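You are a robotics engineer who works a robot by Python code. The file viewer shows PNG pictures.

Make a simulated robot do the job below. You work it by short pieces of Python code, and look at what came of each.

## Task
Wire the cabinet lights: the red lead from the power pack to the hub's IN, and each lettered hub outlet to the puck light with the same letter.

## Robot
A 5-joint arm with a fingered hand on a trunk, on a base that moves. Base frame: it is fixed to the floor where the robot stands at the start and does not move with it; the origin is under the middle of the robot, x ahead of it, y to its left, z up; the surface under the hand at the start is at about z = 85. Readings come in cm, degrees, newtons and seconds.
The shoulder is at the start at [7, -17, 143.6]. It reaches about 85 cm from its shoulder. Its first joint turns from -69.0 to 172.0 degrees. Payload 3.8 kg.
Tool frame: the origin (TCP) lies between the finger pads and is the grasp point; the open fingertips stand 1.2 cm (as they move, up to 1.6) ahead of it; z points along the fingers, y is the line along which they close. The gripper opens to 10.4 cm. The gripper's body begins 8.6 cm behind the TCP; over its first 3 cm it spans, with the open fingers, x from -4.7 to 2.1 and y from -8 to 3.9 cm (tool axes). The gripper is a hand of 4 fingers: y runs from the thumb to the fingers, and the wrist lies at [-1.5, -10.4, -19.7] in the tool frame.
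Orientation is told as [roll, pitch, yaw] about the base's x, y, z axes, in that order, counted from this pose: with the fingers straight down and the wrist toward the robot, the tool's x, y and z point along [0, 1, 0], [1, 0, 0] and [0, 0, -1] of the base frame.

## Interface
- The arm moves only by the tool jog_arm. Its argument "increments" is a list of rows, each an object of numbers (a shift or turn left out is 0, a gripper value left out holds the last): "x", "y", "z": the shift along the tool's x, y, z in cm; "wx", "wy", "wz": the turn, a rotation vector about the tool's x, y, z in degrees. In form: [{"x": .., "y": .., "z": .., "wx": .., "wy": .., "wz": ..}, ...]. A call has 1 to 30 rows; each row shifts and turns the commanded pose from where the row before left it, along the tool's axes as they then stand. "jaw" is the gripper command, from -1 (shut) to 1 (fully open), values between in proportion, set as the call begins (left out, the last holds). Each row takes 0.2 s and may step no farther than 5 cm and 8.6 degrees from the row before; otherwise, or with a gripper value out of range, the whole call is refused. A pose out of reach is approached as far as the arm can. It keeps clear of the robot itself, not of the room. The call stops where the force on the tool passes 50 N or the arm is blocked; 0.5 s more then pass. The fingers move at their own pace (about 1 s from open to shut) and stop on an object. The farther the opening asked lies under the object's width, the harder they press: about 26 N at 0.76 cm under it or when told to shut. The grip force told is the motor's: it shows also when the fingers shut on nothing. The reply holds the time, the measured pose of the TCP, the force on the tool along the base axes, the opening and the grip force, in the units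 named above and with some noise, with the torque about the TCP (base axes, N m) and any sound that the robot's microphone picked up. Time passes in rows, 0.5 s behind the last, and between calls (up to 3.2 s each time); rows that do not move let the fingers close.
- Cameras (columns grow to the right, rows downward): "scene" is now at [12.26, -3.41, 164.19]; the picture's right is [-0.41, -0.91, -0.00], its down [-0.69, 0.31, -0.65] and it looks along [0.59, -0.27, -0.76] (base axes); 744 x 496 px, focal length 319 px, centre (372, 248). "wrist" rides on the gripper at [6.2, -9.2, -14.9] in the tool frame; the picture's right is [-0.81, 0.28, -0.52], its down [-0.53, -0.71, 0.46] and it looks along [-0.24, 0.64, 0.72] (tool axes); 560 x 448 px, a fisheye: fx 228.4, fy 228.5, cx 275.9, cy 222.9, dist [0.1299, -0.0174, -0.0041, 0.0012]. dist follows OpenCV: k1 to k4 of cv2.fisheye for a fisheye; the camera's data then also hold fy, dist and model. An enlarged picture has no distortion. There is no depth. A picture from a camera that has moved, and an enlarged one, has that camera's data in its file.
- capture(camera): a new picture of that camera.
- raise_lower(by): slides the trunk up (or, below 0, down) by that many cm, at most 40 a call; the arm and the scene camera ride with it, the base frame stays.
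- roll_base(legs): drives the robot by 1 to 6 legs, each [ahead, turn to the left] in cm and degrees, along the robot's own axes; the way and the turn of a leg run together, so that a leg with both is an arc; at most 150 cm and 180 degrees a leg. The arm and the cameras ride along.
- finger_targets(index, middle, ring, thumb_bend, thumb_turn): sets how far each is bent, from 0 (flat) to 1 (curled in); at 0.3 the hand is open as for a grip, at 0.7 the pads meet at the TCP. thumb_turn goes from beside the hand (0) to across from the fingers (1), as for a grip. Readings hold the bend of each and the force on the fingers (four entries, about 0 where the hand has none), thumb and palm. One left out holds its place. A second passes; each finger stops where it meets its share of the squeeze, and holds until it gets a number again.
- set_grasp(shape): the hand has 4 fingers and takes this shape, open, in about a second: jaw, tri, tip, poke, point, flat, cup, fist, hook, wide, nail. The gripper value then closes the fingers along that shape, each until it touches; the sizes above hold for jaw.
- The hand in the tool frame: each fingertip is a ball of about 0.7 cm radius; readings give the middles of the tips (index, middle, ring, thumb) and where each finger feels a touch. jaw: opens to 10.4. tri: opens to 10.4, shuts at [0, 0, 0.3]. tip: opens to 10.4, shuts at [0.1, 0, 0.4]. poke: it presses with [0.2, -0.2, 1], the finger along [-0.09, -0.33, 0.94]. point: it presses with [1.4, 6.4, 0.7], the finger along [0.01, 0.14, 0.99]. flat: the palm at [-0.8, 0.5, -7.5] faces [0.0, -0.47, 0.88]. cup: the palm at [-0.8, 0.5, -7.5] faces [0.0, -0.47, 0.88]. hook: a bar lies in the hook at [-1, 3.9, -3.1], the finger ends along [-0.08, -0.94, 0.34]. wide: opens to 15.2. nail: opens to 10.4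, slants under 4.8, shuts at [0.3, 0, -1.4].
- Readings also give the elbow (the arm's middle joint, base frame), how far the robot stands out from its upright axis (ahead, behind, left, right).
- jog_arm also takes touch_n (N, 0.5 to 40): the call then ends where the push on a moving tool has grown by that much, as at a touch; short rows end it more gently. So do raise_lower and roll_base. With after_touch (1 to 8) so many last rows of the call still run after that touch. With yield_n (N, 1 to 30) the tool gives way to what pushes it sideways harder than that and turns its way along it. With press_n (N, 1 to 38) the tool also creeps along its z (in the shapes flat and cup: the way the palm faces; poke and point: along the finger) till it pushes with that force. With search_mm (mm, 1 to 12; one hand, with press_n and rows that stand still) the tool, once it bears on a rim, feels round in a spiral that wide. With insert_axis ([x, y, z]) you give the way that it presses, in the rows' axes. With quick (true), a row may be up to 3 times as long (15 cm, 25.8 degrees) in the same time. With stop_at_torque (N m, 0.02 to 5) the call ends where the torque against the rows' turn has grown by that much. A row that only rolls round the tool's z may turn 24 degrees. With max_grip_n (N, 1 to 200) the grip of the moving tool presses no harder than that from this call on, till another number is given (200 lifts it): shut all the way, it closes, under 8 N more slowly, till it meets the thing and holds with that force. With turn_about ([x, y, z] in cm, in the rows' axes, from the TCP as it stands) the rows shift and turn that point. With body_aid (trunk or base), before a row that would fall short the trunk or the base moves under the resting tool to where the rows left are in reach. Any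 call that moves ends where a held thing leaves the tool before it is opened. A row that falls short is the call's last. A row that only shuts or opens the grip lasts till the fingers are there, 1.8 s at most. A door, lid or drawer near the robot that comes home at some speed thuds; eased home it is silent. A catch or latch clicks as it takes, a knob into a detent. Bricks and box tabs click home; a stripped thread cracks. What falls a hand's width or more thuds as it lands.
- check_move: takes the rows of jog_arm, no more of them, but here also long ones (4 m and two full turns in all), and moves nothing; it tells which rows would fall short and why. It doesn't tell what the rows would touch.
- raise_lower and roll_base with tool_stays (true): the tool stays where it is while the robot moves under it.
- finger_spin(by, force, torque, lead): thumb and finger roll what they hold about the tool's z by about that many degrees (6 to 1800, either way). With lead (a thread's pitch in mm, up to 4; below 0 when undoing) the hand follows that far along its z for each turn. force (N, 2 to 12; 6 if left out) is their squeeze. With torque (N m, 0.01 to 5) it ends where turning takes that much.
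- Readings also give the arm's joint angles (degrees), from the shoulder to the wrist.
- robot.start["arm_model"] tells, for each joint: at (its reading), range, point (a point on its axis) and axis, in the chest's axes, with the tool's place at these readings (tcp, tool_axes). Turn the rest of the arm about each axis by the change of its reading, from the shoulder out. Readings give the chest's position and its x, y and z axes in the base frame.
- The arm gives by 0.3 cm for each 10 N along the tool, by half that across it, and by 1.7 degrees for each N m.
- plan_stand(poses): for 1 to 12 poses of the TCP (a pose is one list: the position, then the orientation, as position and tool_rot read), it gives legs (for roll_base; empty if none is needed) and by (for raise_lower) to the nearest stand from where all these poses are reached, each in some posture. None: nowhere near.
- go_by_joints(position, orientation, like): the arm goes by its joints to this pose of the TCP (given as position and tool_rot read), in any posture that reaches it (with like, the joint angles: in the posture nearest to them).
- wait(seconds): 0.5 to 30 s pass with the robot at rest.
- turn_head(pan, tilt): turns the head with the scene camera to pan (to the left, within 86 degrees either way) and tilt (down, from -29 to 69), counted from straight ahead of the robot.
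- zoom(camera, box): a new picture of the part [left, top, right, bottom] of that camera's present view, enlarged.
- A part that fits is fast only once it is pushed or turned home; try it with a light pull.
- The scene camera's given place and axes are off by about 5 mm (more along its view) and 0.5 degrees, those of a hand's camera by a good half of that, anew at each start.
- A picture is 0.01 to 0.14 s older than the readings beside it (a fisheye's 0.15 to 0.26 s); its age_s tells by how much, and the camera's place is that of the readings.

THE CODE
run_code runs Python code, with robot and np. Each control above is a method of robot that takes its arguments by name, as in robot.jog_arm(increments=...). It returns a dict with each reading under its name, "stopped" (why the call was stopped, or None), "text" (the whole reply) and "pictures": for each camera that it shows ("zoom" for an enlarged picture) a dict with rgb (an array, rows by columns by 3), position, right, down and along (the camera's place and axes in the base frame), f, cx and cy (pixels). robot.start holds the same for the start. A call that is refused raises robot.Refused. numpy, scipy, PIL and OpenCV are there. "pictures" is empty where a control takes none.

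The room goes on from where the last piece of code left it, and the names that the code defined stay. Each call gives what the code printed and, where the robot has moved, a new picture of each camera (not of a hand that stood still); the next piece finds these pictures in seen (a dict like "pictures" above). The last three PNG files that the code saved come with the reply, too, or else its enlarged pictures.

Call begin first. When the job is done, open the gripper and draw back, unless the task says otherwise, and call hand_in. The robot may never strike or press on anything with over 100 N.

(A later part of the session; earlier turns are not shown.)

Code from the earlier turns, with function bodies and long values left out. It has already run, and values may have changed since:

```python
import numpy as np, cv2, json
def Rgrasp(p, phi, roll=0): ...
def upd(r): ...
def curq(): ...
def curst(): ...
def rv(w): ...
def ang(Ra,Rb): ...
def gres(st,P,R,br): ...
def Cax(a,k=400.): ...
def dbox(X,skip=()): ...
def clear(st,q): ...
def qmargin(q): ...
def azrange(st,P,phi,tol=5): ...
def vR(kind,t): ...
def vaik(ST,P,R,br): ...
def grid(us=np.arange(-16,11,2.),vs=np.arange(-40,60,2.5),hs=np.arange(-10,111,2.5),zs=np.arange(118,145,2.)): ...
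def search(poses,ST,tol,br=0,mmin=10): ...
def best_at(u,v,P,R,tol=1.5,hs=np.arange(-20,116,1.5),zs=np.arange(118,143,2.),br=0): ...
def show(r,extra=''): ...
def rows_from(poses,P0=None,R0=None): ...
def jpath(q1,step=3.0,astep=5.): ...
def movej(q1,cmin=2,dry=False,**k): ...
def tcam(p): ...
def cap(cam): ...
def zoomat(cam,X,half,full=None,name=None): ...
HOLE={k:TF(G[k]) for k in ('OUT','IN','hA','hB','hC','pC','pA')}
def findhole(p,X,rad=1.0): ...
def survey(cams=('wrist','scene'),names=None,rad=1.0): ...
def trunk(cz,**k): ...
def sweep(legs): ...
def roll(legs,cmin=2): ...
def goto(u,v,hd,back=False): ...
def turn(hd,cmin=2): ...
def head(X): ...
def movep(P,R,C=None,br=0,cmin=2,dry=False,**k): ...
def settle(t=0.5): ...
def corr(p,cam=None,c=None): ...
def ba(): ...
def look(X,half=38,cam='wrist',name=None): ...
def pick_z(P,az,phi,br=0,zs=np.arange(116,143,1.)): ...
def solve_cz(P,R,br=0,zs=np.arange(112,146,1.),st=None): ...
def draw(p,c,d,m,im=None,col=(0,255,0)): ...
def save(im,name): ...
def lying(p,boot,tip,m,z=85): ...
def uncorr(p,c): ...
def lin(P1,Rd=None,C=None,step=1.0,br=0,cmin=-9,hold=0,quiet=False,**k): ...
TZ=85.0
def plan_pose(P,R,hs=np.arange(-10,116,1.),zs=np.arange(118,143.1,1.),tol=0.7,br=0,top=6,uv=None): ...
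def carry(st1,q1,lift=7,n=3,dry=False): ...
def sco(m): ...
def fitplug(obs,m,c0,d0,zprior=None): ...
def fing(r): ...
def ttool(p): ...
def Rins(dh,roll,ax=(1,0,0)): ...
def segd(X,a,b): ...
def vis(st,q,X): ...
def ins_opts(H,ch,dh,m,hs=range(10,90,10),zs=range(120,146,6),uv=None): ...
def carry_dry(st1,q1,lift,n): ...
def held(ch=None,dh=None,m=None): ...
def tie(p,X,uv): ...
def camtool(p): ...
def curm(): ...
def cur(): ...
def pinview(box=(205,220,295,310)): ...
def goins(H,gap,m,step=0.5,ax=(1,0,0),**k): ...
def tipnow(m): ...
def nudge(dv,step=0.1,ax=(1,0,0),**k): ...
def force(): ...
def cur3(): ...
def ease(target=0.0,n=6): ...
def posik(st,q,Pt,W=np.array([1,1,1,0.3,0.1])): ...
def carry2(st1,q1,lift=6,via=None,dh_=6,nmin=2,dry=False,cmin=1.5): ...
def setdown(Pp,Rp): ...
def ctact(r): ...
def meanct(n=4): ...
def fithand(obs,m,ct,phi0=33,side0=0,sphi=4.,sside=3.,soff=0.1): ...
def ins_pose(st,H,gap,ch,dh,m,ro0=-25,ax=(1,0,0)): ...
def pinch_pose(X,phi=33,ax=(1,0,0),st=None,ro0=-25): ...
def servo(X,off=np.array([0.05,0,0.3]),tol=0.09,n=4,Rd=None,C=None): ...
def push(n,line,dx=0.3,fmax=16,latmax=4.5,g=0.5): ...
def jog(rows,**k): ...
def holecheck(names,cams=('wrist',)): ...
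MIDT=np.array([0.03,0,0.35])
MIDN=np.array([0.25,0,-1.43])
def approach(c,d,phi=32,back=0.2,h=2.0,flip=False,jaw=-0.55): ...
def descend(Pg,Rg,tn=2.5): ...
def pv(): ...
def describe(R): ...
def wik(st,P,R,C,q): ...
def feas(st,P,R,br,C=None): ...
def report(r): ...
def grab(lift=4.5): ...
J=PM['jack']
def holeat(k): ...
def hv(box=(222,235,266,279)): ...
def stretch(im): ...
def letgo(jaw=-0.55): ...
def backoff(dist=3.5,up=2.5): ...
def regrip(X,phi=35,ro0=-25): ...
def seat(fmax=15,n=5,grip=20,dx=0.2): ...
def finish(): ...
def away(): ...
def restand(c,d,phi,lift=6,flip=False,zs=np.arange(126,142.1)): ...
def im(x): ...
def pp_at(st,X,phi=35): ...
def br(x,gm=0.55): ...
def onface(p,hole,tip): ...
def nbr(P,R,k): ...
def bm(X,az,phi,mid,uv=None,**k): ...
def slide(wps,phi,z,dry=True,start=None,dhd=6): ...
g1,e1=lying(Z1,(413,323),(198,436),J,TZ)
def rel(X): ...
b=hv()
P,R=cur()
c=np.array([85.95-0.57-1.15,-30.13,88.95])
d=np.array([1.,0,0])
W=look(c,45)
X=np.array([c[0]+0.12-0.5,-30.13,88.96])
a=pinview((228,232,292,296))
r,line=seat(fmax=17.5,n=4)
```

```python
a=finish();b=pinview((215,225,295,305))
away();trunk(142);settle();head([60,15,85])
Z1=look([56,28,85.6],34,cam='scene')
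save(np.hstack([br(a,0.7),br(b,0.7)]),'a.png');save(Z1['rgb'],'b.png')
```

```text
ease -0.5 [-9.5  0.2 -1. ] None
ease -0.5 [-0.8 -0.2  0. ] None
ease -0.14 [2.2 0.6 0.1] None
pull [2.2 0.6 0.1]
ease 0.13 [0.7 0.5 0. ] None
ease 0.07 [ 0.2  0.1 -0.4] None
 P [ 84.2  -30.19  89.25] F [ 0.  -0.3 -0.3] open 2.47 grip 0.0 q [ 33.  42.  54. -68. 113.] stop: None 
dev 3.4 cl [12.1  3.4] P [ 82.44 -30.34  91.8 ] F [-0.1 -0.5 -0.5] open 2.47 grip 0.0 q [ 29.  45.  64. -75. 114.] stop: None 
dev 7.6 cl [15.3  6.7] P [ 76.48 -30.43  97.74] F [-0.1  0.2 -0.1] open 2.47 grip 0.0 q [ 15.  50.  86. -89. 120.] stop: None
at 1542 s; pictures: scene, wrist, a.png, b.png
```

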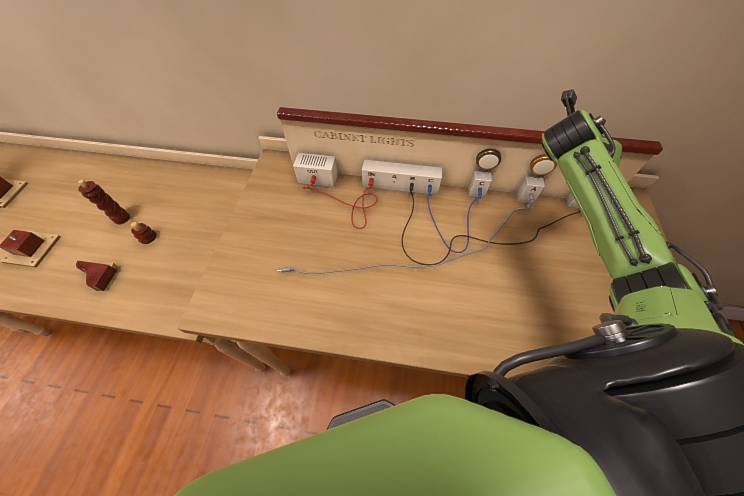

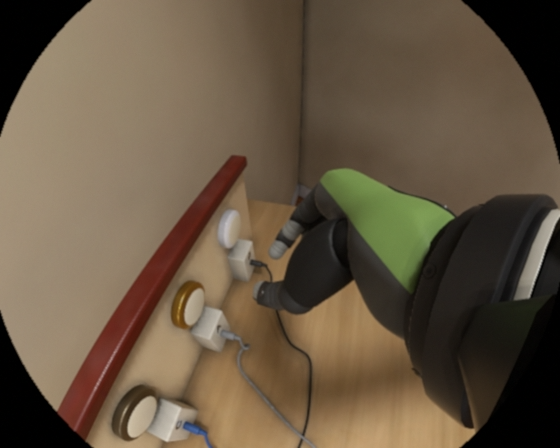

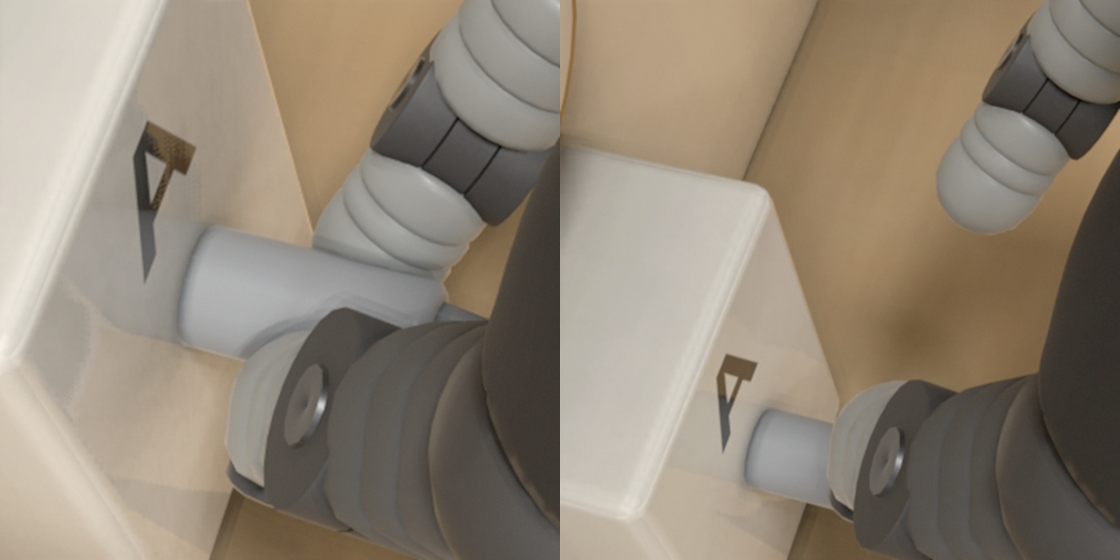

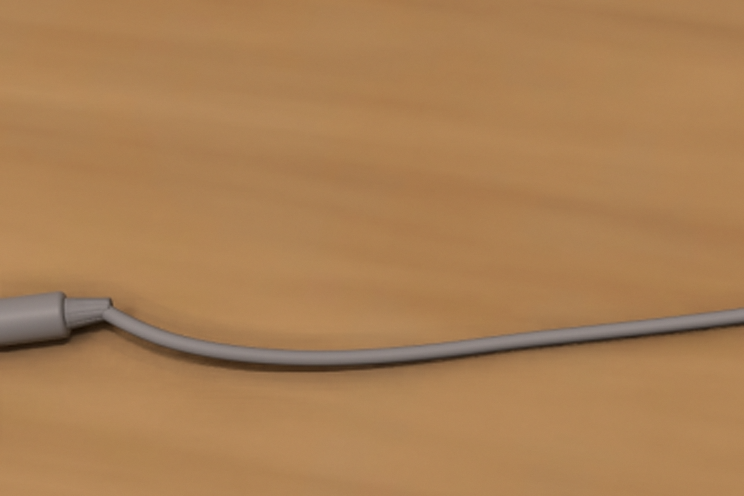

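```python
r=robot.set_grasp(shape='nail');upd(r);MID=MIDN
r=jog([{}]*5,jaw=-0.55,max_grip_n=5)
held()
Rg=Rgrasp(e1,28);o=plan_pose(g1-Rg@MID+[0,0,0.25],Rg,zs=np.arange(128,141.1),top=3,tol=0.5);st1,q1=o[0]
carry2(st1,q1,7,dry=True)
r=carry2(st1,q1,7);head(g1)
W=look(g1,45);S=look(g1,20,cam='scene')
save(draw(W,g1,e1,J),'a.png');save(draw(S,g1,e1,J),'b.png')
Pg=g1-0.35*e1-Rg@MID;Pg[2]=TZ+0.85-(Rg@MID)[2]
print(solve_cz(Pg,Rg,zs=np.arange(112,146.6,1.)))
```

```text
[  4.84   4.12  73.   138.  ] res 0.1 m 51.0 [-12.  29.  93. -43.  83.] [11.2  0.4]
[  4.84   4.12  73.   139.  ] res -0.3 m 51.0 [-11.  28.  91. -41.  82.] [11.2  0.3]
[  4.84   4.12  72.   138.  ] res 0.3 m 50.0 [-11.  27.  93. -43.  81.] [11.2  0.4]
1 [ 32. 142.] [ 80. -23. 111.] [ 72. -25. 109.] [ -6.  58. 100. -90. 115.] [24.2 11.9]
2 [ 38. 143.] [ 75. -18. 109.] [ 70. -17. 106.] [-19.  61. 110. -87. 110.] [27.1 14. ]
3 [ 44. 143.] [ 72. -10. 107.] [ 67.  -8. 104.] [-26.  62. 115. -81. 106.] [29.5 15.1]
4 [ 49. 143.] [ 68.  -2. 104.] [ 65.   0. 101.] [-30.  59. 117. -73. 101.] [28.4 17.2]
5 [ 55. 144.] [ 65.   7. 102.] [62.  9. 99.] [-29.  54. 116. -65.  96.] [26.6 16.1]
6 [ 61. 144.] [62. 15. 99.] [60. 18. 96.] [-26.  46. 111. -57.  92.] [24.2 13.3]
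7 [ 67. 145.] [58. 23. 97.] [58. 26. 94.] [-21.  38. 104. -50.  87.] [21.4 10.4]
8 [ 73. 145.] [55. 31. 94.] [53. 37. 91.] [-12.  29.  93. -43.  83.] [18.2  7.4]
worst [18.18  7.36]
worst [18.18  7.36]
None P [53.34 37.34 91.2 ] F [-0.1 -0.  -0. ] open 2.41 grip 0.1 q [-12.  28.  93. -43.  82.] stop: None 
[  4.76   4.16  73.13 144.72]
[(138.57039093645548, array([-12.33,  28.7 ,  92.21, -41.2 ,  82.88]))]
at 1571 s; pictures: scene, wrist, a.png, b.png
```

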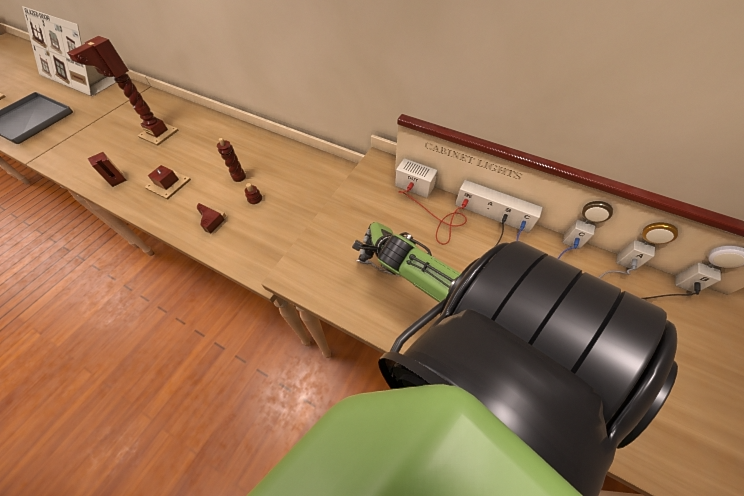

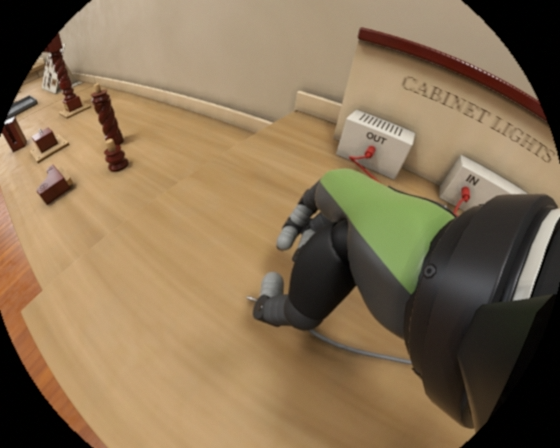

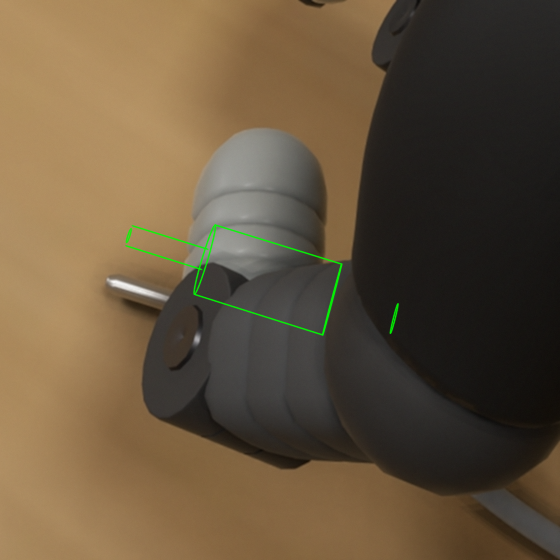

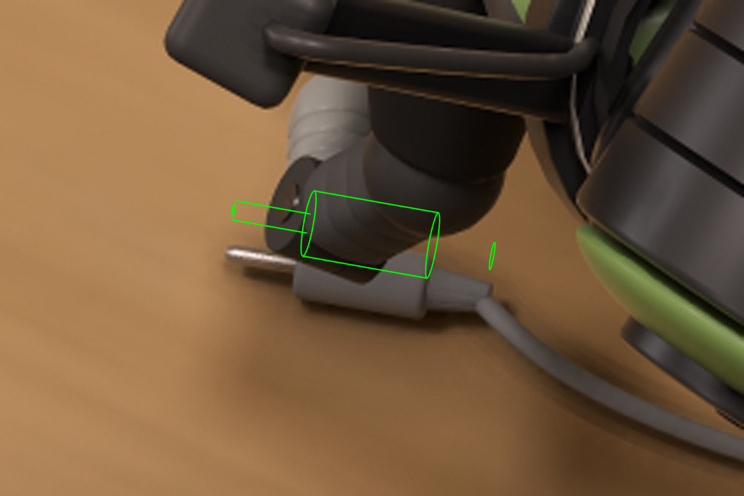

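```python
g1,e1=fitplug([(S,dict(tip=(226,253),front=(299,267),boot=(489,297))),(W,dict(tip=(106,281)))],J,g1,e1,zprior=85.6) if 'boot' in sco(J) else lying(S,(489,297),(226,253),J,TZ)
print(sco(J))
Pg,Rg=approach(g1,e1,phi=28,back=0.35)
r=descend(Pg,Rg,3)
a=pv();save(br(a,0.8),'a.png')
```

```text
fit c [52.71 36.55 85.6 ] az 106.6 el 0.1 rms 0.042
{'tip': 2.55, 'front': 1.15, 'back': -1.15, 'boot': -2.25}
cz [(137.8, array([-14.,  29.,  95., -43.,  83.]))]
movej n 3 clear [18.    7.19] zmin 91.3 end [52.7  36.64 91.38]
 P [52.88 36.51 91.27] F [-0.2  0.4 -0.5] open 2.41 grip 0.0 q [-14.  29.  95. -42.  83.] stop: None 
dev 0.3 cl [13.2  2.3] P [52.77 36.64 86.41] F [ 0.  -0.1  0.2] open 2.41 grip 0.1 q [-14.  29.  94. -42.  83.] stop: None 
 P [52.8  36.68 84.89] F [-0.4  0.  -0.8] open 2.41 grip 0.0 q [-14.  29.  95. -42.  83.] stop: None 
dev 0.2 cl [10.6 -0.3] P [52.84 36.64 84.44] F [0.5 0.3 2. ] open 2.41 grip 0.0 q [-13.  28.  94. -42.  82.] stop: stopped in row 12: the force on the tool changed by as much as was asked; the commanded pose now lies on the row's line, as far along as the tool got 
   tips [0.29, 1.94, -1.39] [0.23, -1.88, -1.43] ff [0.0, 0.1, 0.0, 0.1, 1.7, 0.0] touch [None, None, None, [-0.2, -2.22, -0.71]]
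target [52.68 36.65 84.47] at [52.68 36.55 84.37]
at 1579 s; pictures: scene, wrist, a.png
```

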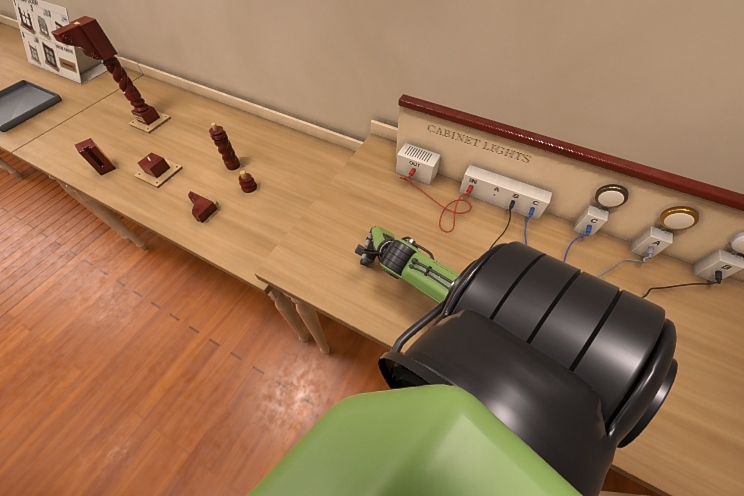

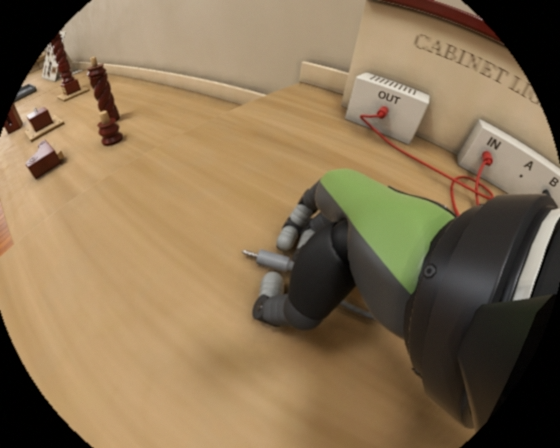

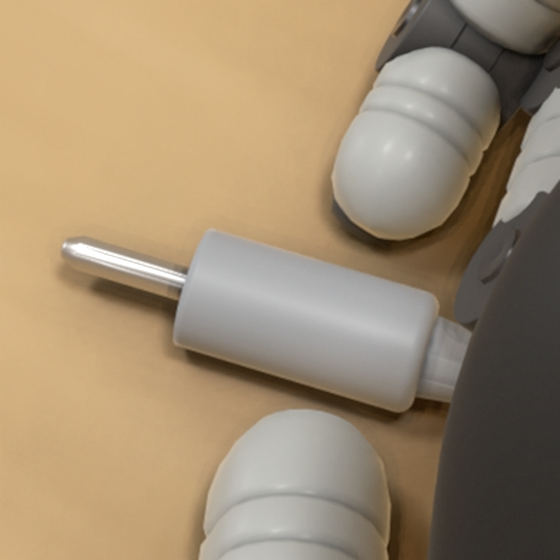

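```python
A=grab()
S=look(cur3()[0],20,cam='scene')
save(br(A,0.9),'b.png');save(S['rgb'],'c.png')
print(curst(),cur3()[0])
```

```text
P [52.68 36.6  84.33] F [-0.1 -0.2  2.6] open 0.78 grip 3.4 q [-13.  28.  93. -41.  82.] stop: None 
   tips [0.33, 0.98, -1.4] [0.31, -1.28, -1.53] ff [4.1, 0.0, 0.1, 0.0, 2.9, 0.0] touch [[0.24, 0.7, -1.21], None, None, [0.32, -0.77, -1.43]]
 P [52.78 36.64 88.82] F [ 0.1 -0.5 -0.4] open 0.69 grip 3.1 q [-13.  28.  93. -41.  82.] stop: None 
   tips [0.28, 0.99, -1.28] [0.31, -1.28, -1.53] ff [2.6, 0.1, 0.0, 0.1, 2.6, 0.0] touch [[0.25, 0.41, -1.22], None, None, [0.25, -0.67, -1.33]]
[  4.92   4.16  73.13 142.9 ] [52.77 36.64 88.77]
at 1584 s; pictures: scene, wrist, a.png, b.png, c.png
```

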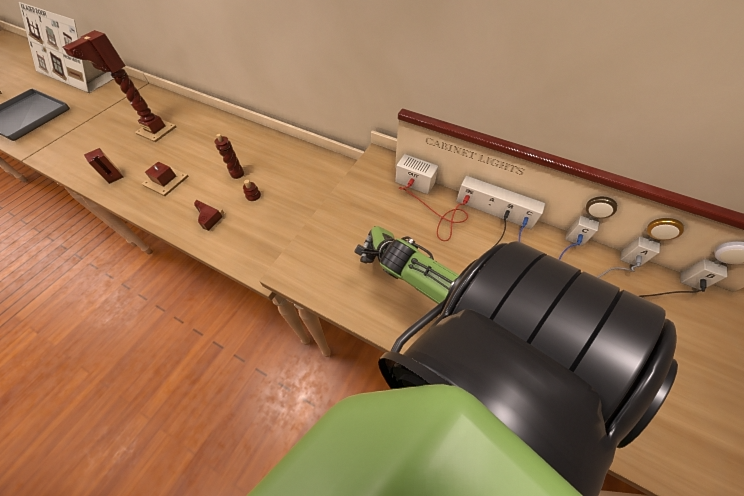

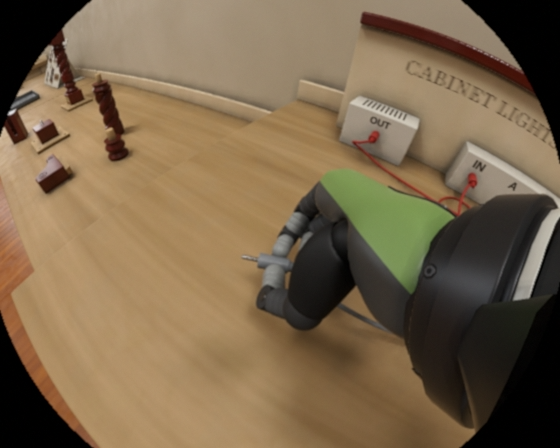

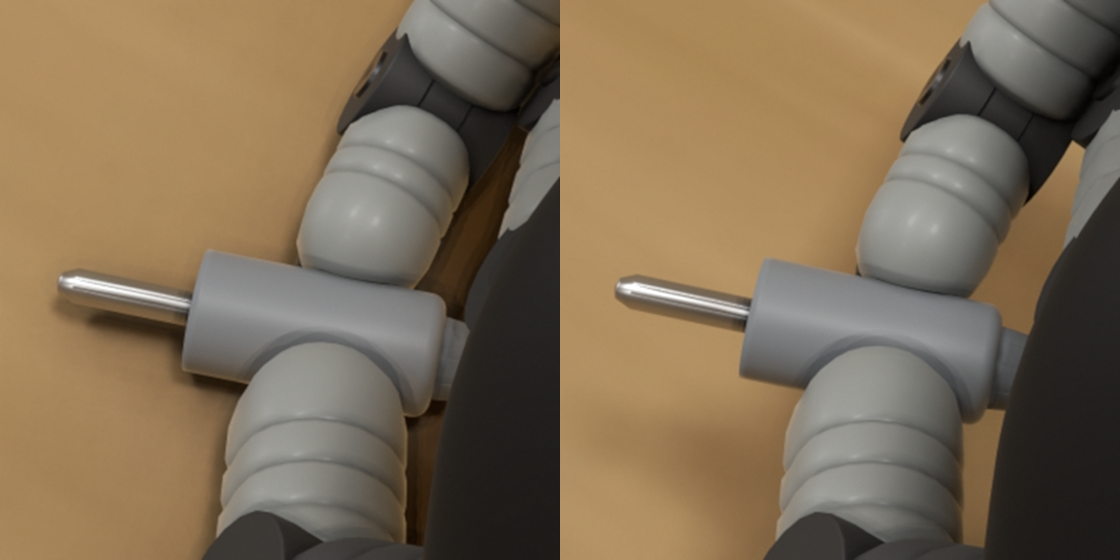

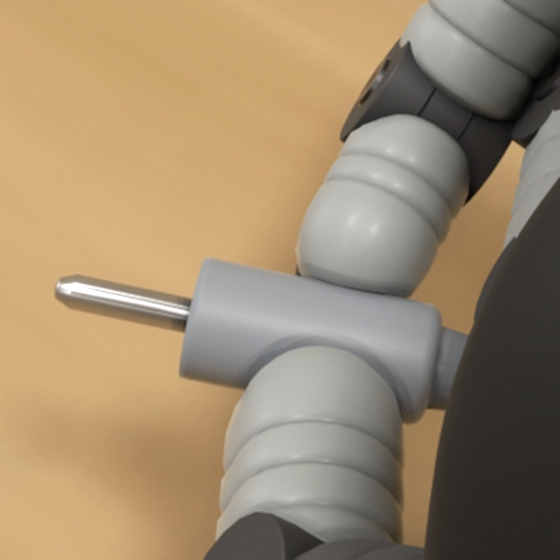

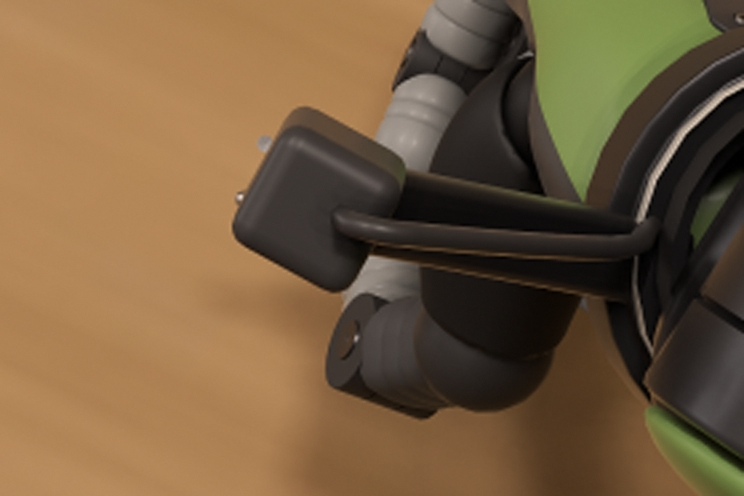

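```python
r=jog([{}]*5,jaw=-1,max_grip_n=6);show(r);fing(r);A=pv();save(br(A,0.9),'b.png')
ch,dh=fithand([(A,dict(tip=(55,290),front=(193,318),back=(428,363)))],J,np.array([0.25,-0.17,-1.23]),phi0=28,side0=-4,sphi=1.5,sside=4)
held(ch,dh,J)
for hd in (62,66,70):
  for cz in (128,131,134):
    s=curst();s[2]=hd;s[3]=cz
    try:
        P,R,q,ro=ins_pose(s,HOLE['hA'],-0.9,ch,dh,J);r0=ins_pose(s,HOLE['hA'],0.35,ch,dh,J)[3];s2=s.copy();s2[3]+=2.5
        print(hd,cz,round(r0,1),round(ro,1),q.round(0),round(qmargin(q)),nbr(P,R,'hB'),nbr(P,R,'IN'),pp_at(s2,HOLE['hA']-np.array([1.6,0,0])))
    except Exception as e: print(hd,cz,'none')
```

```text
P [52.77 36.61 88.85] F [-0.  0.  0.] open 0.69 grip 3.2 q [-13.  28.  93. -41.  82.] stop: None 
   tips [0.28, 0.99, -1.28] [0.31, -1.28, -1.53] ff [2.6, 0.1, 0.1, 0.0, 2.6, 0.0] touch [[0.14, 0.45, -1.23], None, None, [0.24, -0.67, -1.31]]
in hand c [ 0.51 -0.13 -1.15] phi 28.1 side -5.6 chi 0.30 pinch s -0.26 out -0.05
62 128 -7.2 -8.4 [ 29.  44.  54. -94. 143.] 21 (np.float64(0.78), 6) (np.float64(3.76), 5) [(-9.6, array([ 19.,  45.,  63., -90., 149.]), 23)]
62 131 -8.7 -10.0 [ 29.  43.  48. -89. 144.] 26 (np.float64(0.67), 6) (np.float64(3.9), 5) [(-11.6, array([ 19.,  43.,  59., -84., 150.]), 22)]
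62 134 -10.5 -11.9 [ 30.  41.  42. -82. 145.] 27 (np.float64(0.54), 6) (np.float64(4.08), 5) [(-14.0, array([ 19.,  41.,  53., -77., 152.]), 20)]
66 128 -1.9 -3.3 [ 25.  47.  52. -96. 144.] 19 (np.float64(1.15), 6) (np.float64(3.27), 5) [(-4.1, array([ 15.,  48.,  62., -91., 150.]), 22)]
66 131 -3.6 -5.1 [ 26.  46.  46. -90. 145.] 25 (np.float64(1.01), 6) (np.float64(3.44), 5) [(-6.4, array([ 16.,  46.,  57., -85., 152.]), 20)]
66 134 -5.8 -7.4 [ 27.  44.  40. -83. 146.] 26 (np.float64(0.85), 6) (np.float64(3.66), 5) [(-9.0, array([ 16.,  44.,  52., -79., 153.]), 19)]
70 128 3.6 2.0 [ 22.  50.  49. -96. 144.] 19 (np.float64(1.53), 6) (np.float64(2.75), 5) [(1.6, array([ 12.,  50.,  59., -93., 151.]), 21)]
70 131 1.5 -0.2 [ 23.  48.  44. -90. 146.] 25 (np.float64(1.37), 6) (np.float64(2.97), 5) [(-1.1, array([ 13.,  48.,  55., -87., 153.]), 19)]
70 134 -1.0 -2.9 [ 25.  46.  37. -83. 147.] 25 (np.float64(1.17), 6) (np.float64(3.23), 5) [(-4.0, array([ 14.,  46.,  49., -80., 154.]), 18)]
at 1585 s; pictures: scene, wrist, b.png
```

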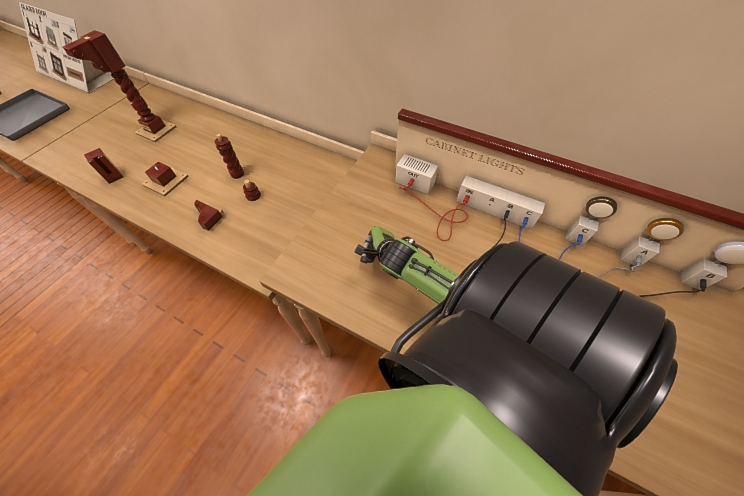

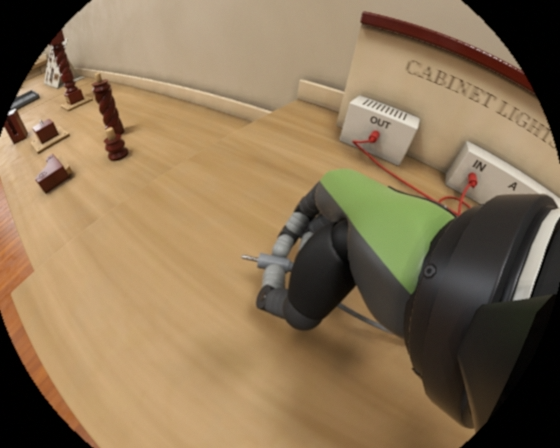

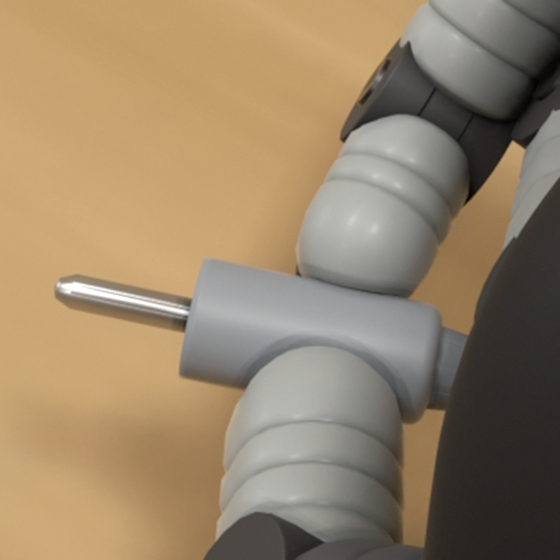

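```python
st1=curst();st1[2]=69;st1[3]=131.5
P,R,q1,ro=ins_pose(st1,HOLE['hA'],4,ch,dh,J);print(P,ro,q1.round(0))
via=[[54,22,91.5],[61,13,91.5],[71,10.5,91.5]]
carry2(st1,q1,2.5,via=via,dry=True,nmin=6)
r=carry2(st1,q1,2.5,via=via,nmin=6);fing(r)
r=trunk(st1[3],touch_n=3);show(r);settle()
head(HOLE['hA'])
H=holeat('hA');A=pv()
save(np.hstack([br(A,0.8),draw(ttool(A),ch,dh,J,im=br(A,0.8),col=(255,0,0))]),'a.png');print(tipnow(J))
```

```text
[78.9  10.65 87.7 ] 3.538399924886325 [  14.   46.   60. -102.  150.]
1 [ 72. 141.] [53. 36. 89.] [53. 30. 90.] [-23.  37. 107. -53.  93.] [15.5  4.6]
2 [ 72. 140.] [54. 29. 90.] [54. 22. 91.] [-33.  47. 118. -67. 105.] [18.   5.9]
3 [ 71. 138.] [54. 22. 91.] [58. 17. 91.] [-34.  52. 118. -83. 116.] [19.9  6.5]
4 [ 70. 137.] [59. 16. 91.] [64. 13. 92.] [-25.  51. 109. -98. 127.] [18.1  6.5]
5 [ 70. 135.] [64. 12. 92.] [72. 11. 91.] [  -5.   47.   87. -109.  139.] [16.7  6.6]
6 [ 69. 134.] [72. 10. 91.] [79. 11. 90.] [  14.   46.   60. -102.  150.] [14.3  3.3]
worst [14.35  3.32]
worst [14.35  3.32]
None P [78.75 10.56 90.07] F [ 0.5 -0.1 -0.4] open 0.58 grip 3.2 q [  14.   46.   60. -102.  150.] stop: None 
[  4.81   4.05  68.99 134.01]
   tips [0.3, 0.9, -1.32] [0.35, -1.33, -1.46] ff [2.1, 0.0, 0.0, 0.0, 2.0, 0.1] touch [[0.12, 0.43, -1.01], None, None, [0.18, -0.76, -1.12]]
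 P [78.69 10.67 87.6 ] F [-0.5 -0.4  0.5] open 0.58 grip 2.9 q [  14.   46.   60. -102.  150.] stop: None 
hole [85.34 10.8  88.95] (np.float64(0.07458145083390383), np.float64(0.08487838262906432))
[81.29 10.73 88.79]
at 1607 s; pictures: scene, wrist, a.png
```

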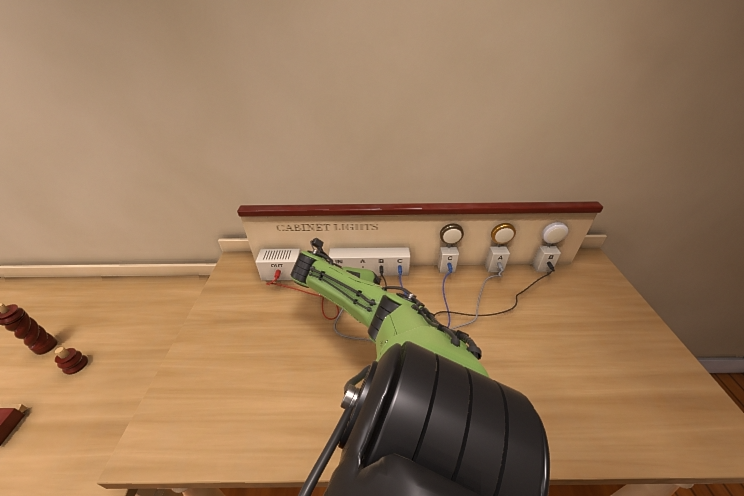

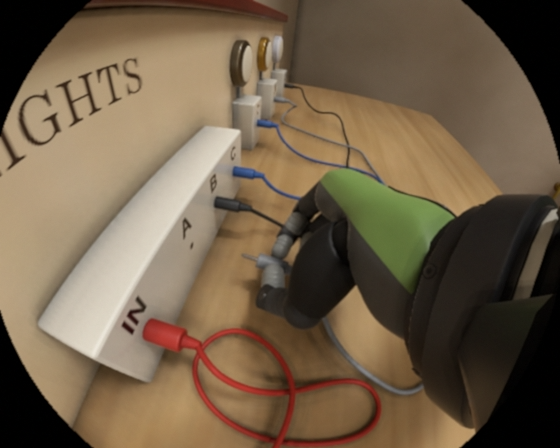

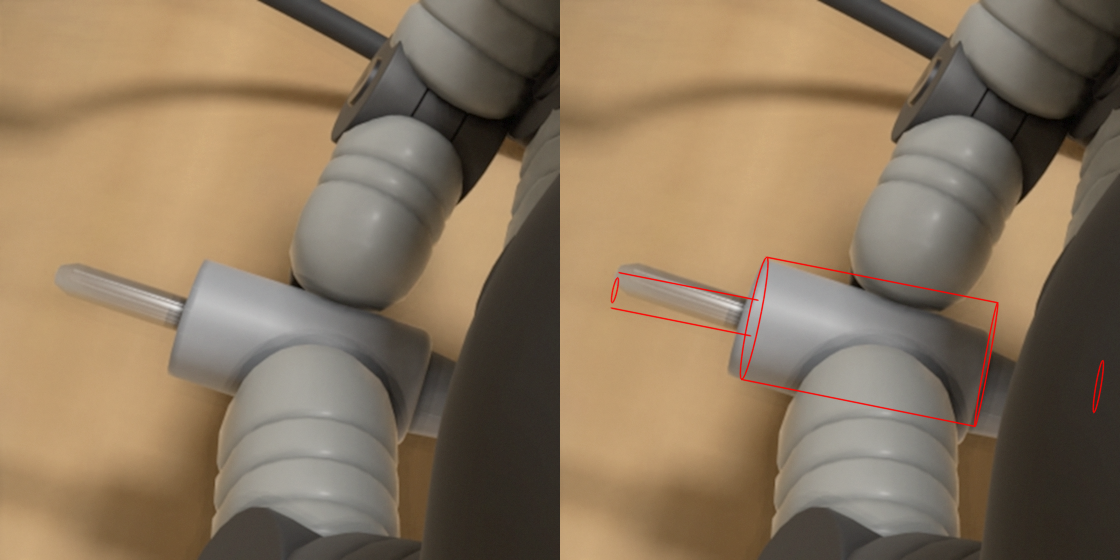

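```python
r=settle();fing(r)
ch,dh=fithand([(A,dict(tip=(56,275),front=(188,318),back=(414,387)))],J,np.array([0.17,-0.17,-1.04]),phi0=25,side0=-1,sphi=2,sside=3)
g=draw(ttool(A),ch,dh,J,im=br(A,0.8),col=(255,0,0))
held()
P,R,q,ro=ins_pose(curst(),H,-0.9,ch,dh,J);print(ro,q.round(0),nbr(P,R,'hB'),nbr(P,R,'IN'),np.round(clear(curst(),q),1))
r=goins(H,1.5,J,step=0.5,touch_n=3,hold=1)
r=goins(H,0.5,J,step=0.3,touch_n=2.5,hold=2)
b=hv()
crop=b['rgb'][170:310,130:270];crop=cv2.resize(stretch(crop),(560,560),interpolation=cv2.INTER_CUBIC)
save(np.hstack([g,br(b,0.7),crop]),'a.png')
```

```text
tips [0.45, 0.87, -1.3] [0.35, -1.33, -1.46] ff [2.9, 0.0, 0.0, 0.0, 2.9, 0.0] touch [[0.08, 0.35, -0.89], None, None, [0.17, -0.69, -1.14]]
in hand c [ 0.47 -0.15 -0.92] phi 24.9 side -0.5 chi 0.17 pinch s -0.32 out -0.02
0.7495837975019799 [ 23.  48.  45. -89. 140.] (np.float64(1.55), 6) (np.float64(3.27), 5) [9.6 0.9]
dev 0.4 cl [12.1  3.3] P [81.13 10.69 88.17] F [0.3 0.  1.1] open 0.58 grip 2.8 q [ 18.  47.  54. -96. 142.] stop: None 
   tip [83.84 10.88 88.95] dir [1.0, -0.003, 0.006] roll 3.7
dev 0.4 cl [11.2  2.4] P [82.3  10.81 88.15] F [0.6 0.  0.1] open 0.58 grip 2.5 q [ 20.  48.  51. -94. 141.] stop: None 
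   tip [84.93 10.87 89.12] dir [1.0, 0.002, -0.001] roll 2.5
at 1611 s; pictures: scene, wrist, a.png
```

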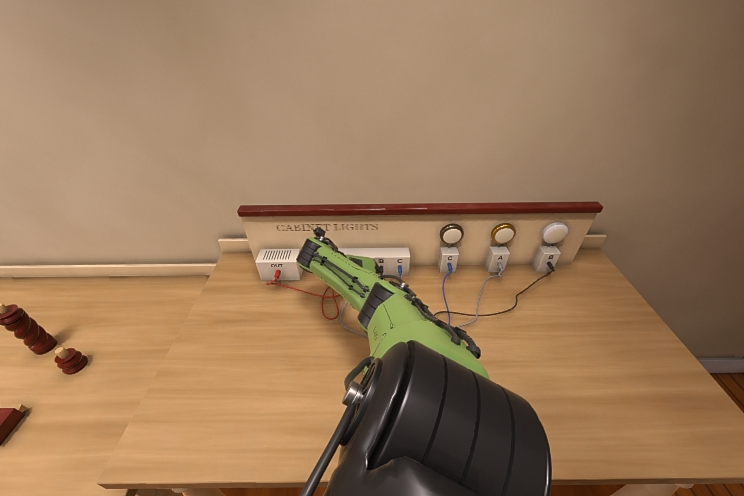

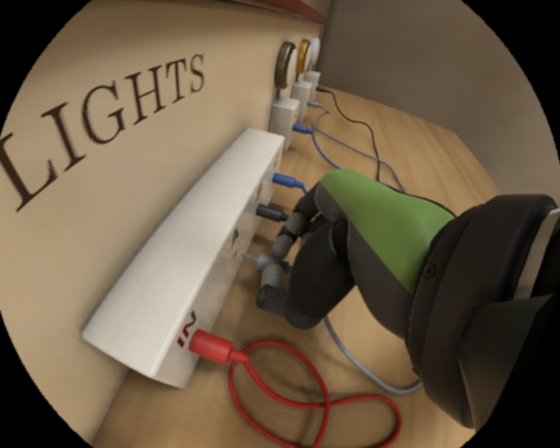

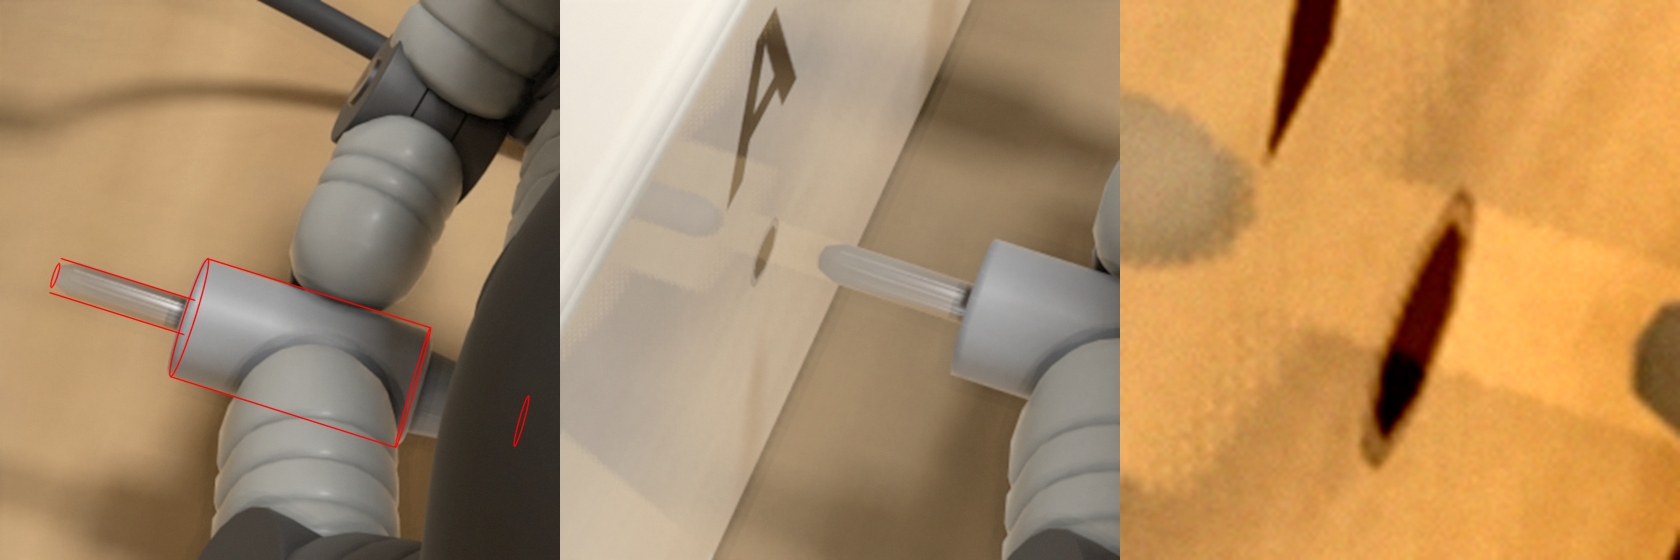

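```python
Hh,e=onface(b,(204.5,251.8),(210.5,240));print(Hh,e)
r=nudge([0.2,-e[1]*0.9,-e[2]*0.5],step=0.08,hold=2);b=hv()
crop=b['rgb'][180:320,150:290];crop=cv2.resize(stretch(crop),(560,560),interpolation=cv2.INTER_CUBIC)
save(np.hstack([br(b,0.7),crop]),'a.png');print(tipnow(J))
```

```text
[85.43 10.86 88.95] [ 0.   -0.14 -0.01]
dev 0.4 cl [10.9  2.1] P [82.47 10.78 88.09] F [ 0.1  0.2 -0.6] open 0.58 grip 3.0 q [ 20.  48.  50. -93. 140.] stop: None 
   moved [ 0.23  0.08 -0.07]
[85.16 10.94 89.05]
at 1612 s; pictures: scene, wrist, a.png
```

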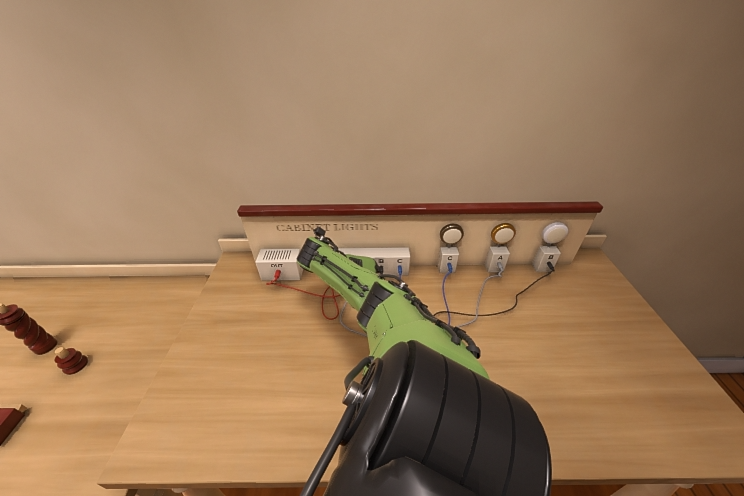

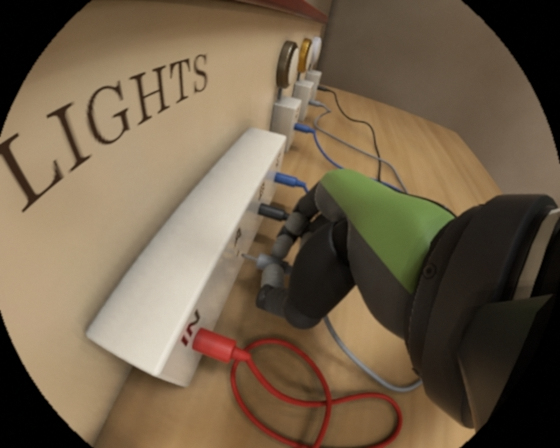

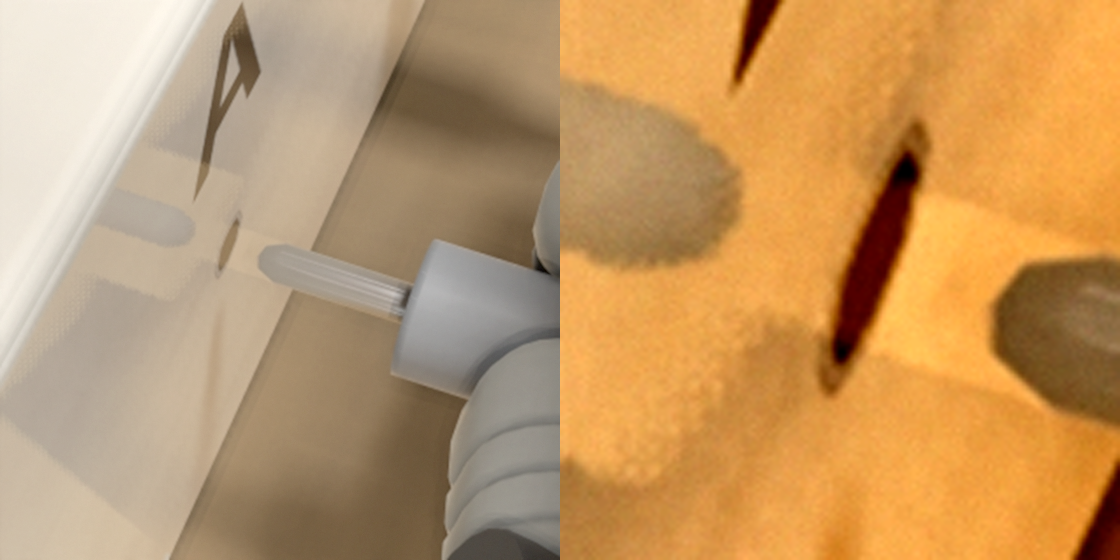

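```python
r=nudge([0.85,-0.02,-0.03],step=0.06,touch_n=2.0,hold=2)
a=hv();print(tipnow(J),force());fing(r)
save(br(a,0.7),'a.png')
```

```text
dev 1.0 cl [10.1  1.4] P [83.2  10.83 87.92] F [-1.8  0.4 -0.9] open 0.57 grip 2.8 q [ 22.  48.  47. -91. 140.] stop: stopped in row 16: the force on the tool changed by as much as was asked; the commanded pose now lies on the row's line, as far along as the tool got 
   moved [ 0.56 -0.04 -0.11]
[85.73 10.89 88.94] [-1.77  0.36 -0.9 ]
   tips [0.26, 0.92, -1.3] [0.3, -1.24, -1.53] ff [3.1, 0.0, 0.0, 0.0, 3.1, 0.0] touch [[0.2, 0.42, -1.07], None, None, [0.1, -0.68, -0.92]]
at 1615 s; pictures: scene, wrist, a.png
```

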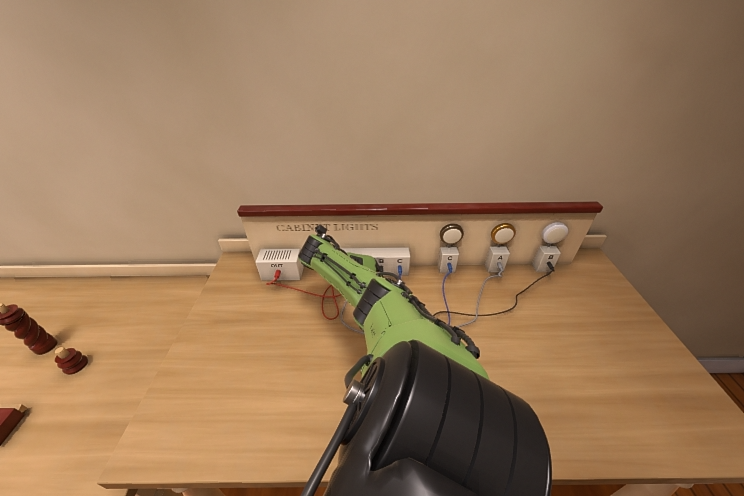

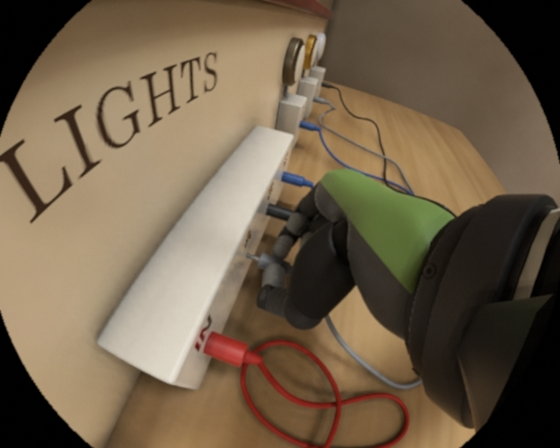

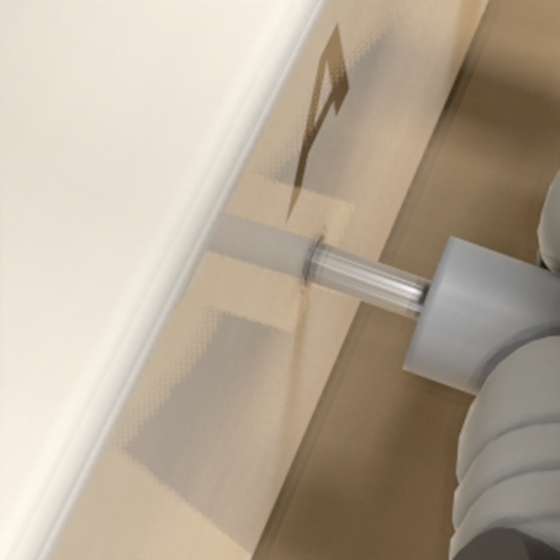

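```python
r=jog([{}]*4,jaw=-1,max_grip_n=10);show(r)
line=cur3()[0][1:]+[0.0,-0.08]
r,ok=push(3,line,dx=0.2,fmax=5.5,latmax=3)
a=hv();b=pv();print(tipnow(J),np.round(clear(curst(),curq()),1))
save(np.hstack([br(a,0.7),br(b,0.7)]),'a.png')
```

```text
P [83.18 10.82 87.9 ] F [-1.8 -0.   0. ] open 0.57 grip 4.6 q [ 22.  48.  47. -91. 140.] stop: None 
0 P [83.33 10.76 87.93] F [-2.4  0.1  0.2] Fout 0.2 out 0.68 grip 9.9 open 0.55 [] None
1 P [83.45 10.81 87.88] F [-6.  -0.3  0.4] Fout 0.4 out 0.59 grip 9.9 open 0.55 [] None
[85.95 10.92 88.95] [9.8 1.1]
at 1619 s; pictures: scene, wrist, a.png
```

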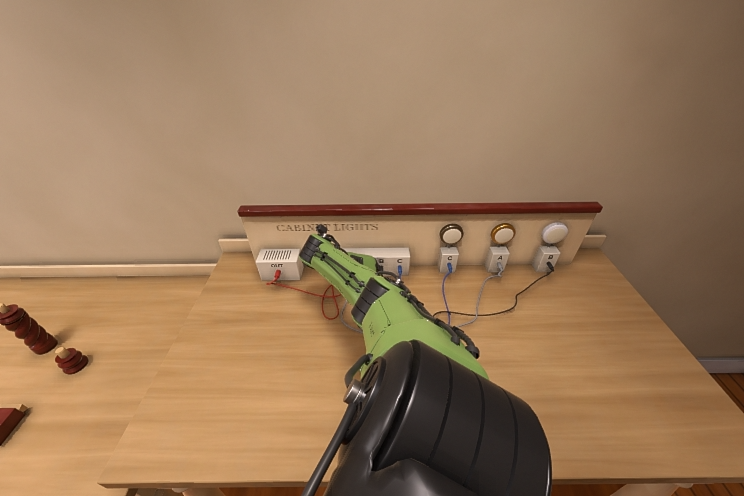

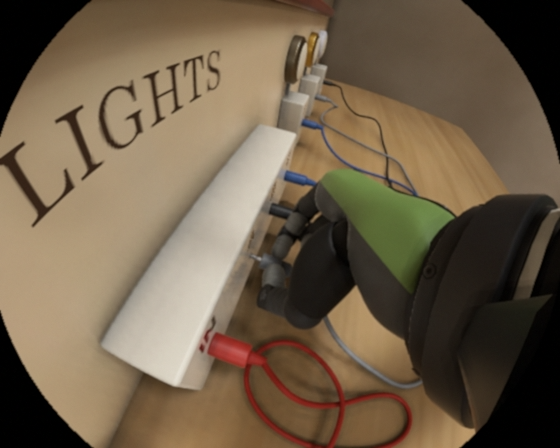

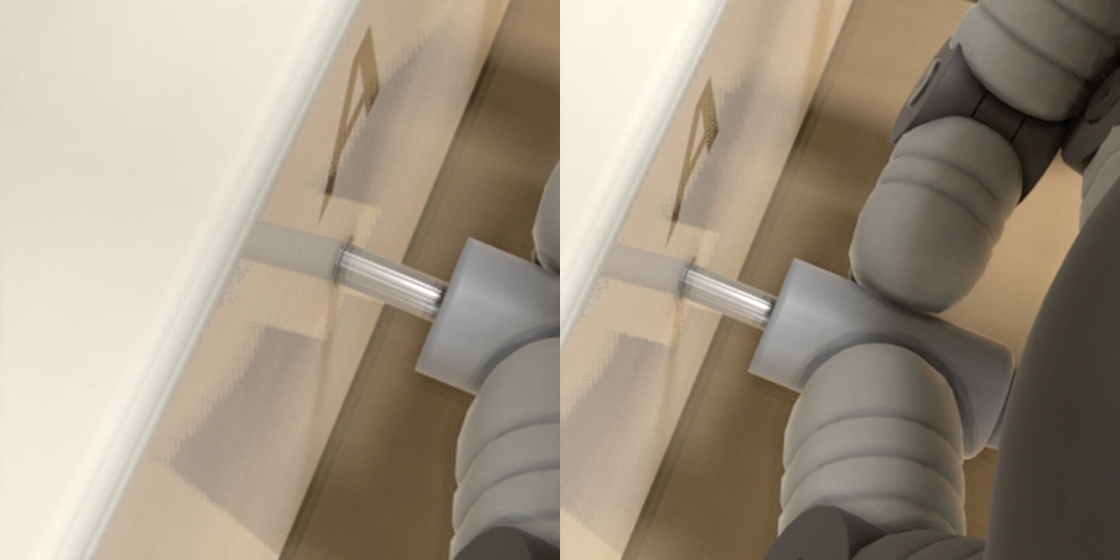

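```python
r=nudge([-0.2,0,0],step=0.1,hold=2);a=hv()
r=nudge([0,-0.15,0.2],step=0.06,hold=2,touch_n=3);b=hv();fing(r)
save(np.hstack([br(a,0.7),br(b,0.7),br(pv(),0.7)]),'a.png')
```

```text
dev 0.2 cl [9.9 1.1] P [83.52 10.91 87.86] F [-2.5  0.3  0.4] open 0.5 grip 10.1 q [ 23.  48.  46. -90. 140.] stop: None 
   moved [ 0.14  0.1  -0.04]
dev 0.4 cl [10.   1.2] P [83.53 10.65 87.99] F [-0.9  0.8 -0.2] open 0.49 grip 4.5 q [ 22.  48.  46. -90. 140.] stop: None 
   moved [-0.13 -0.17  0.01]
   tips [0.3, 0.95, -1.29] [0.33, -1.19, -1.52] ff [3.8, 0.0, 0.1, 0.0, 4.5, 0.1] touch [[0.09, 0.4, -0.88], None, None, [0.22, -0.85, -0.91]]
at 1622 s; pictures: scene, wrist, a.png
```

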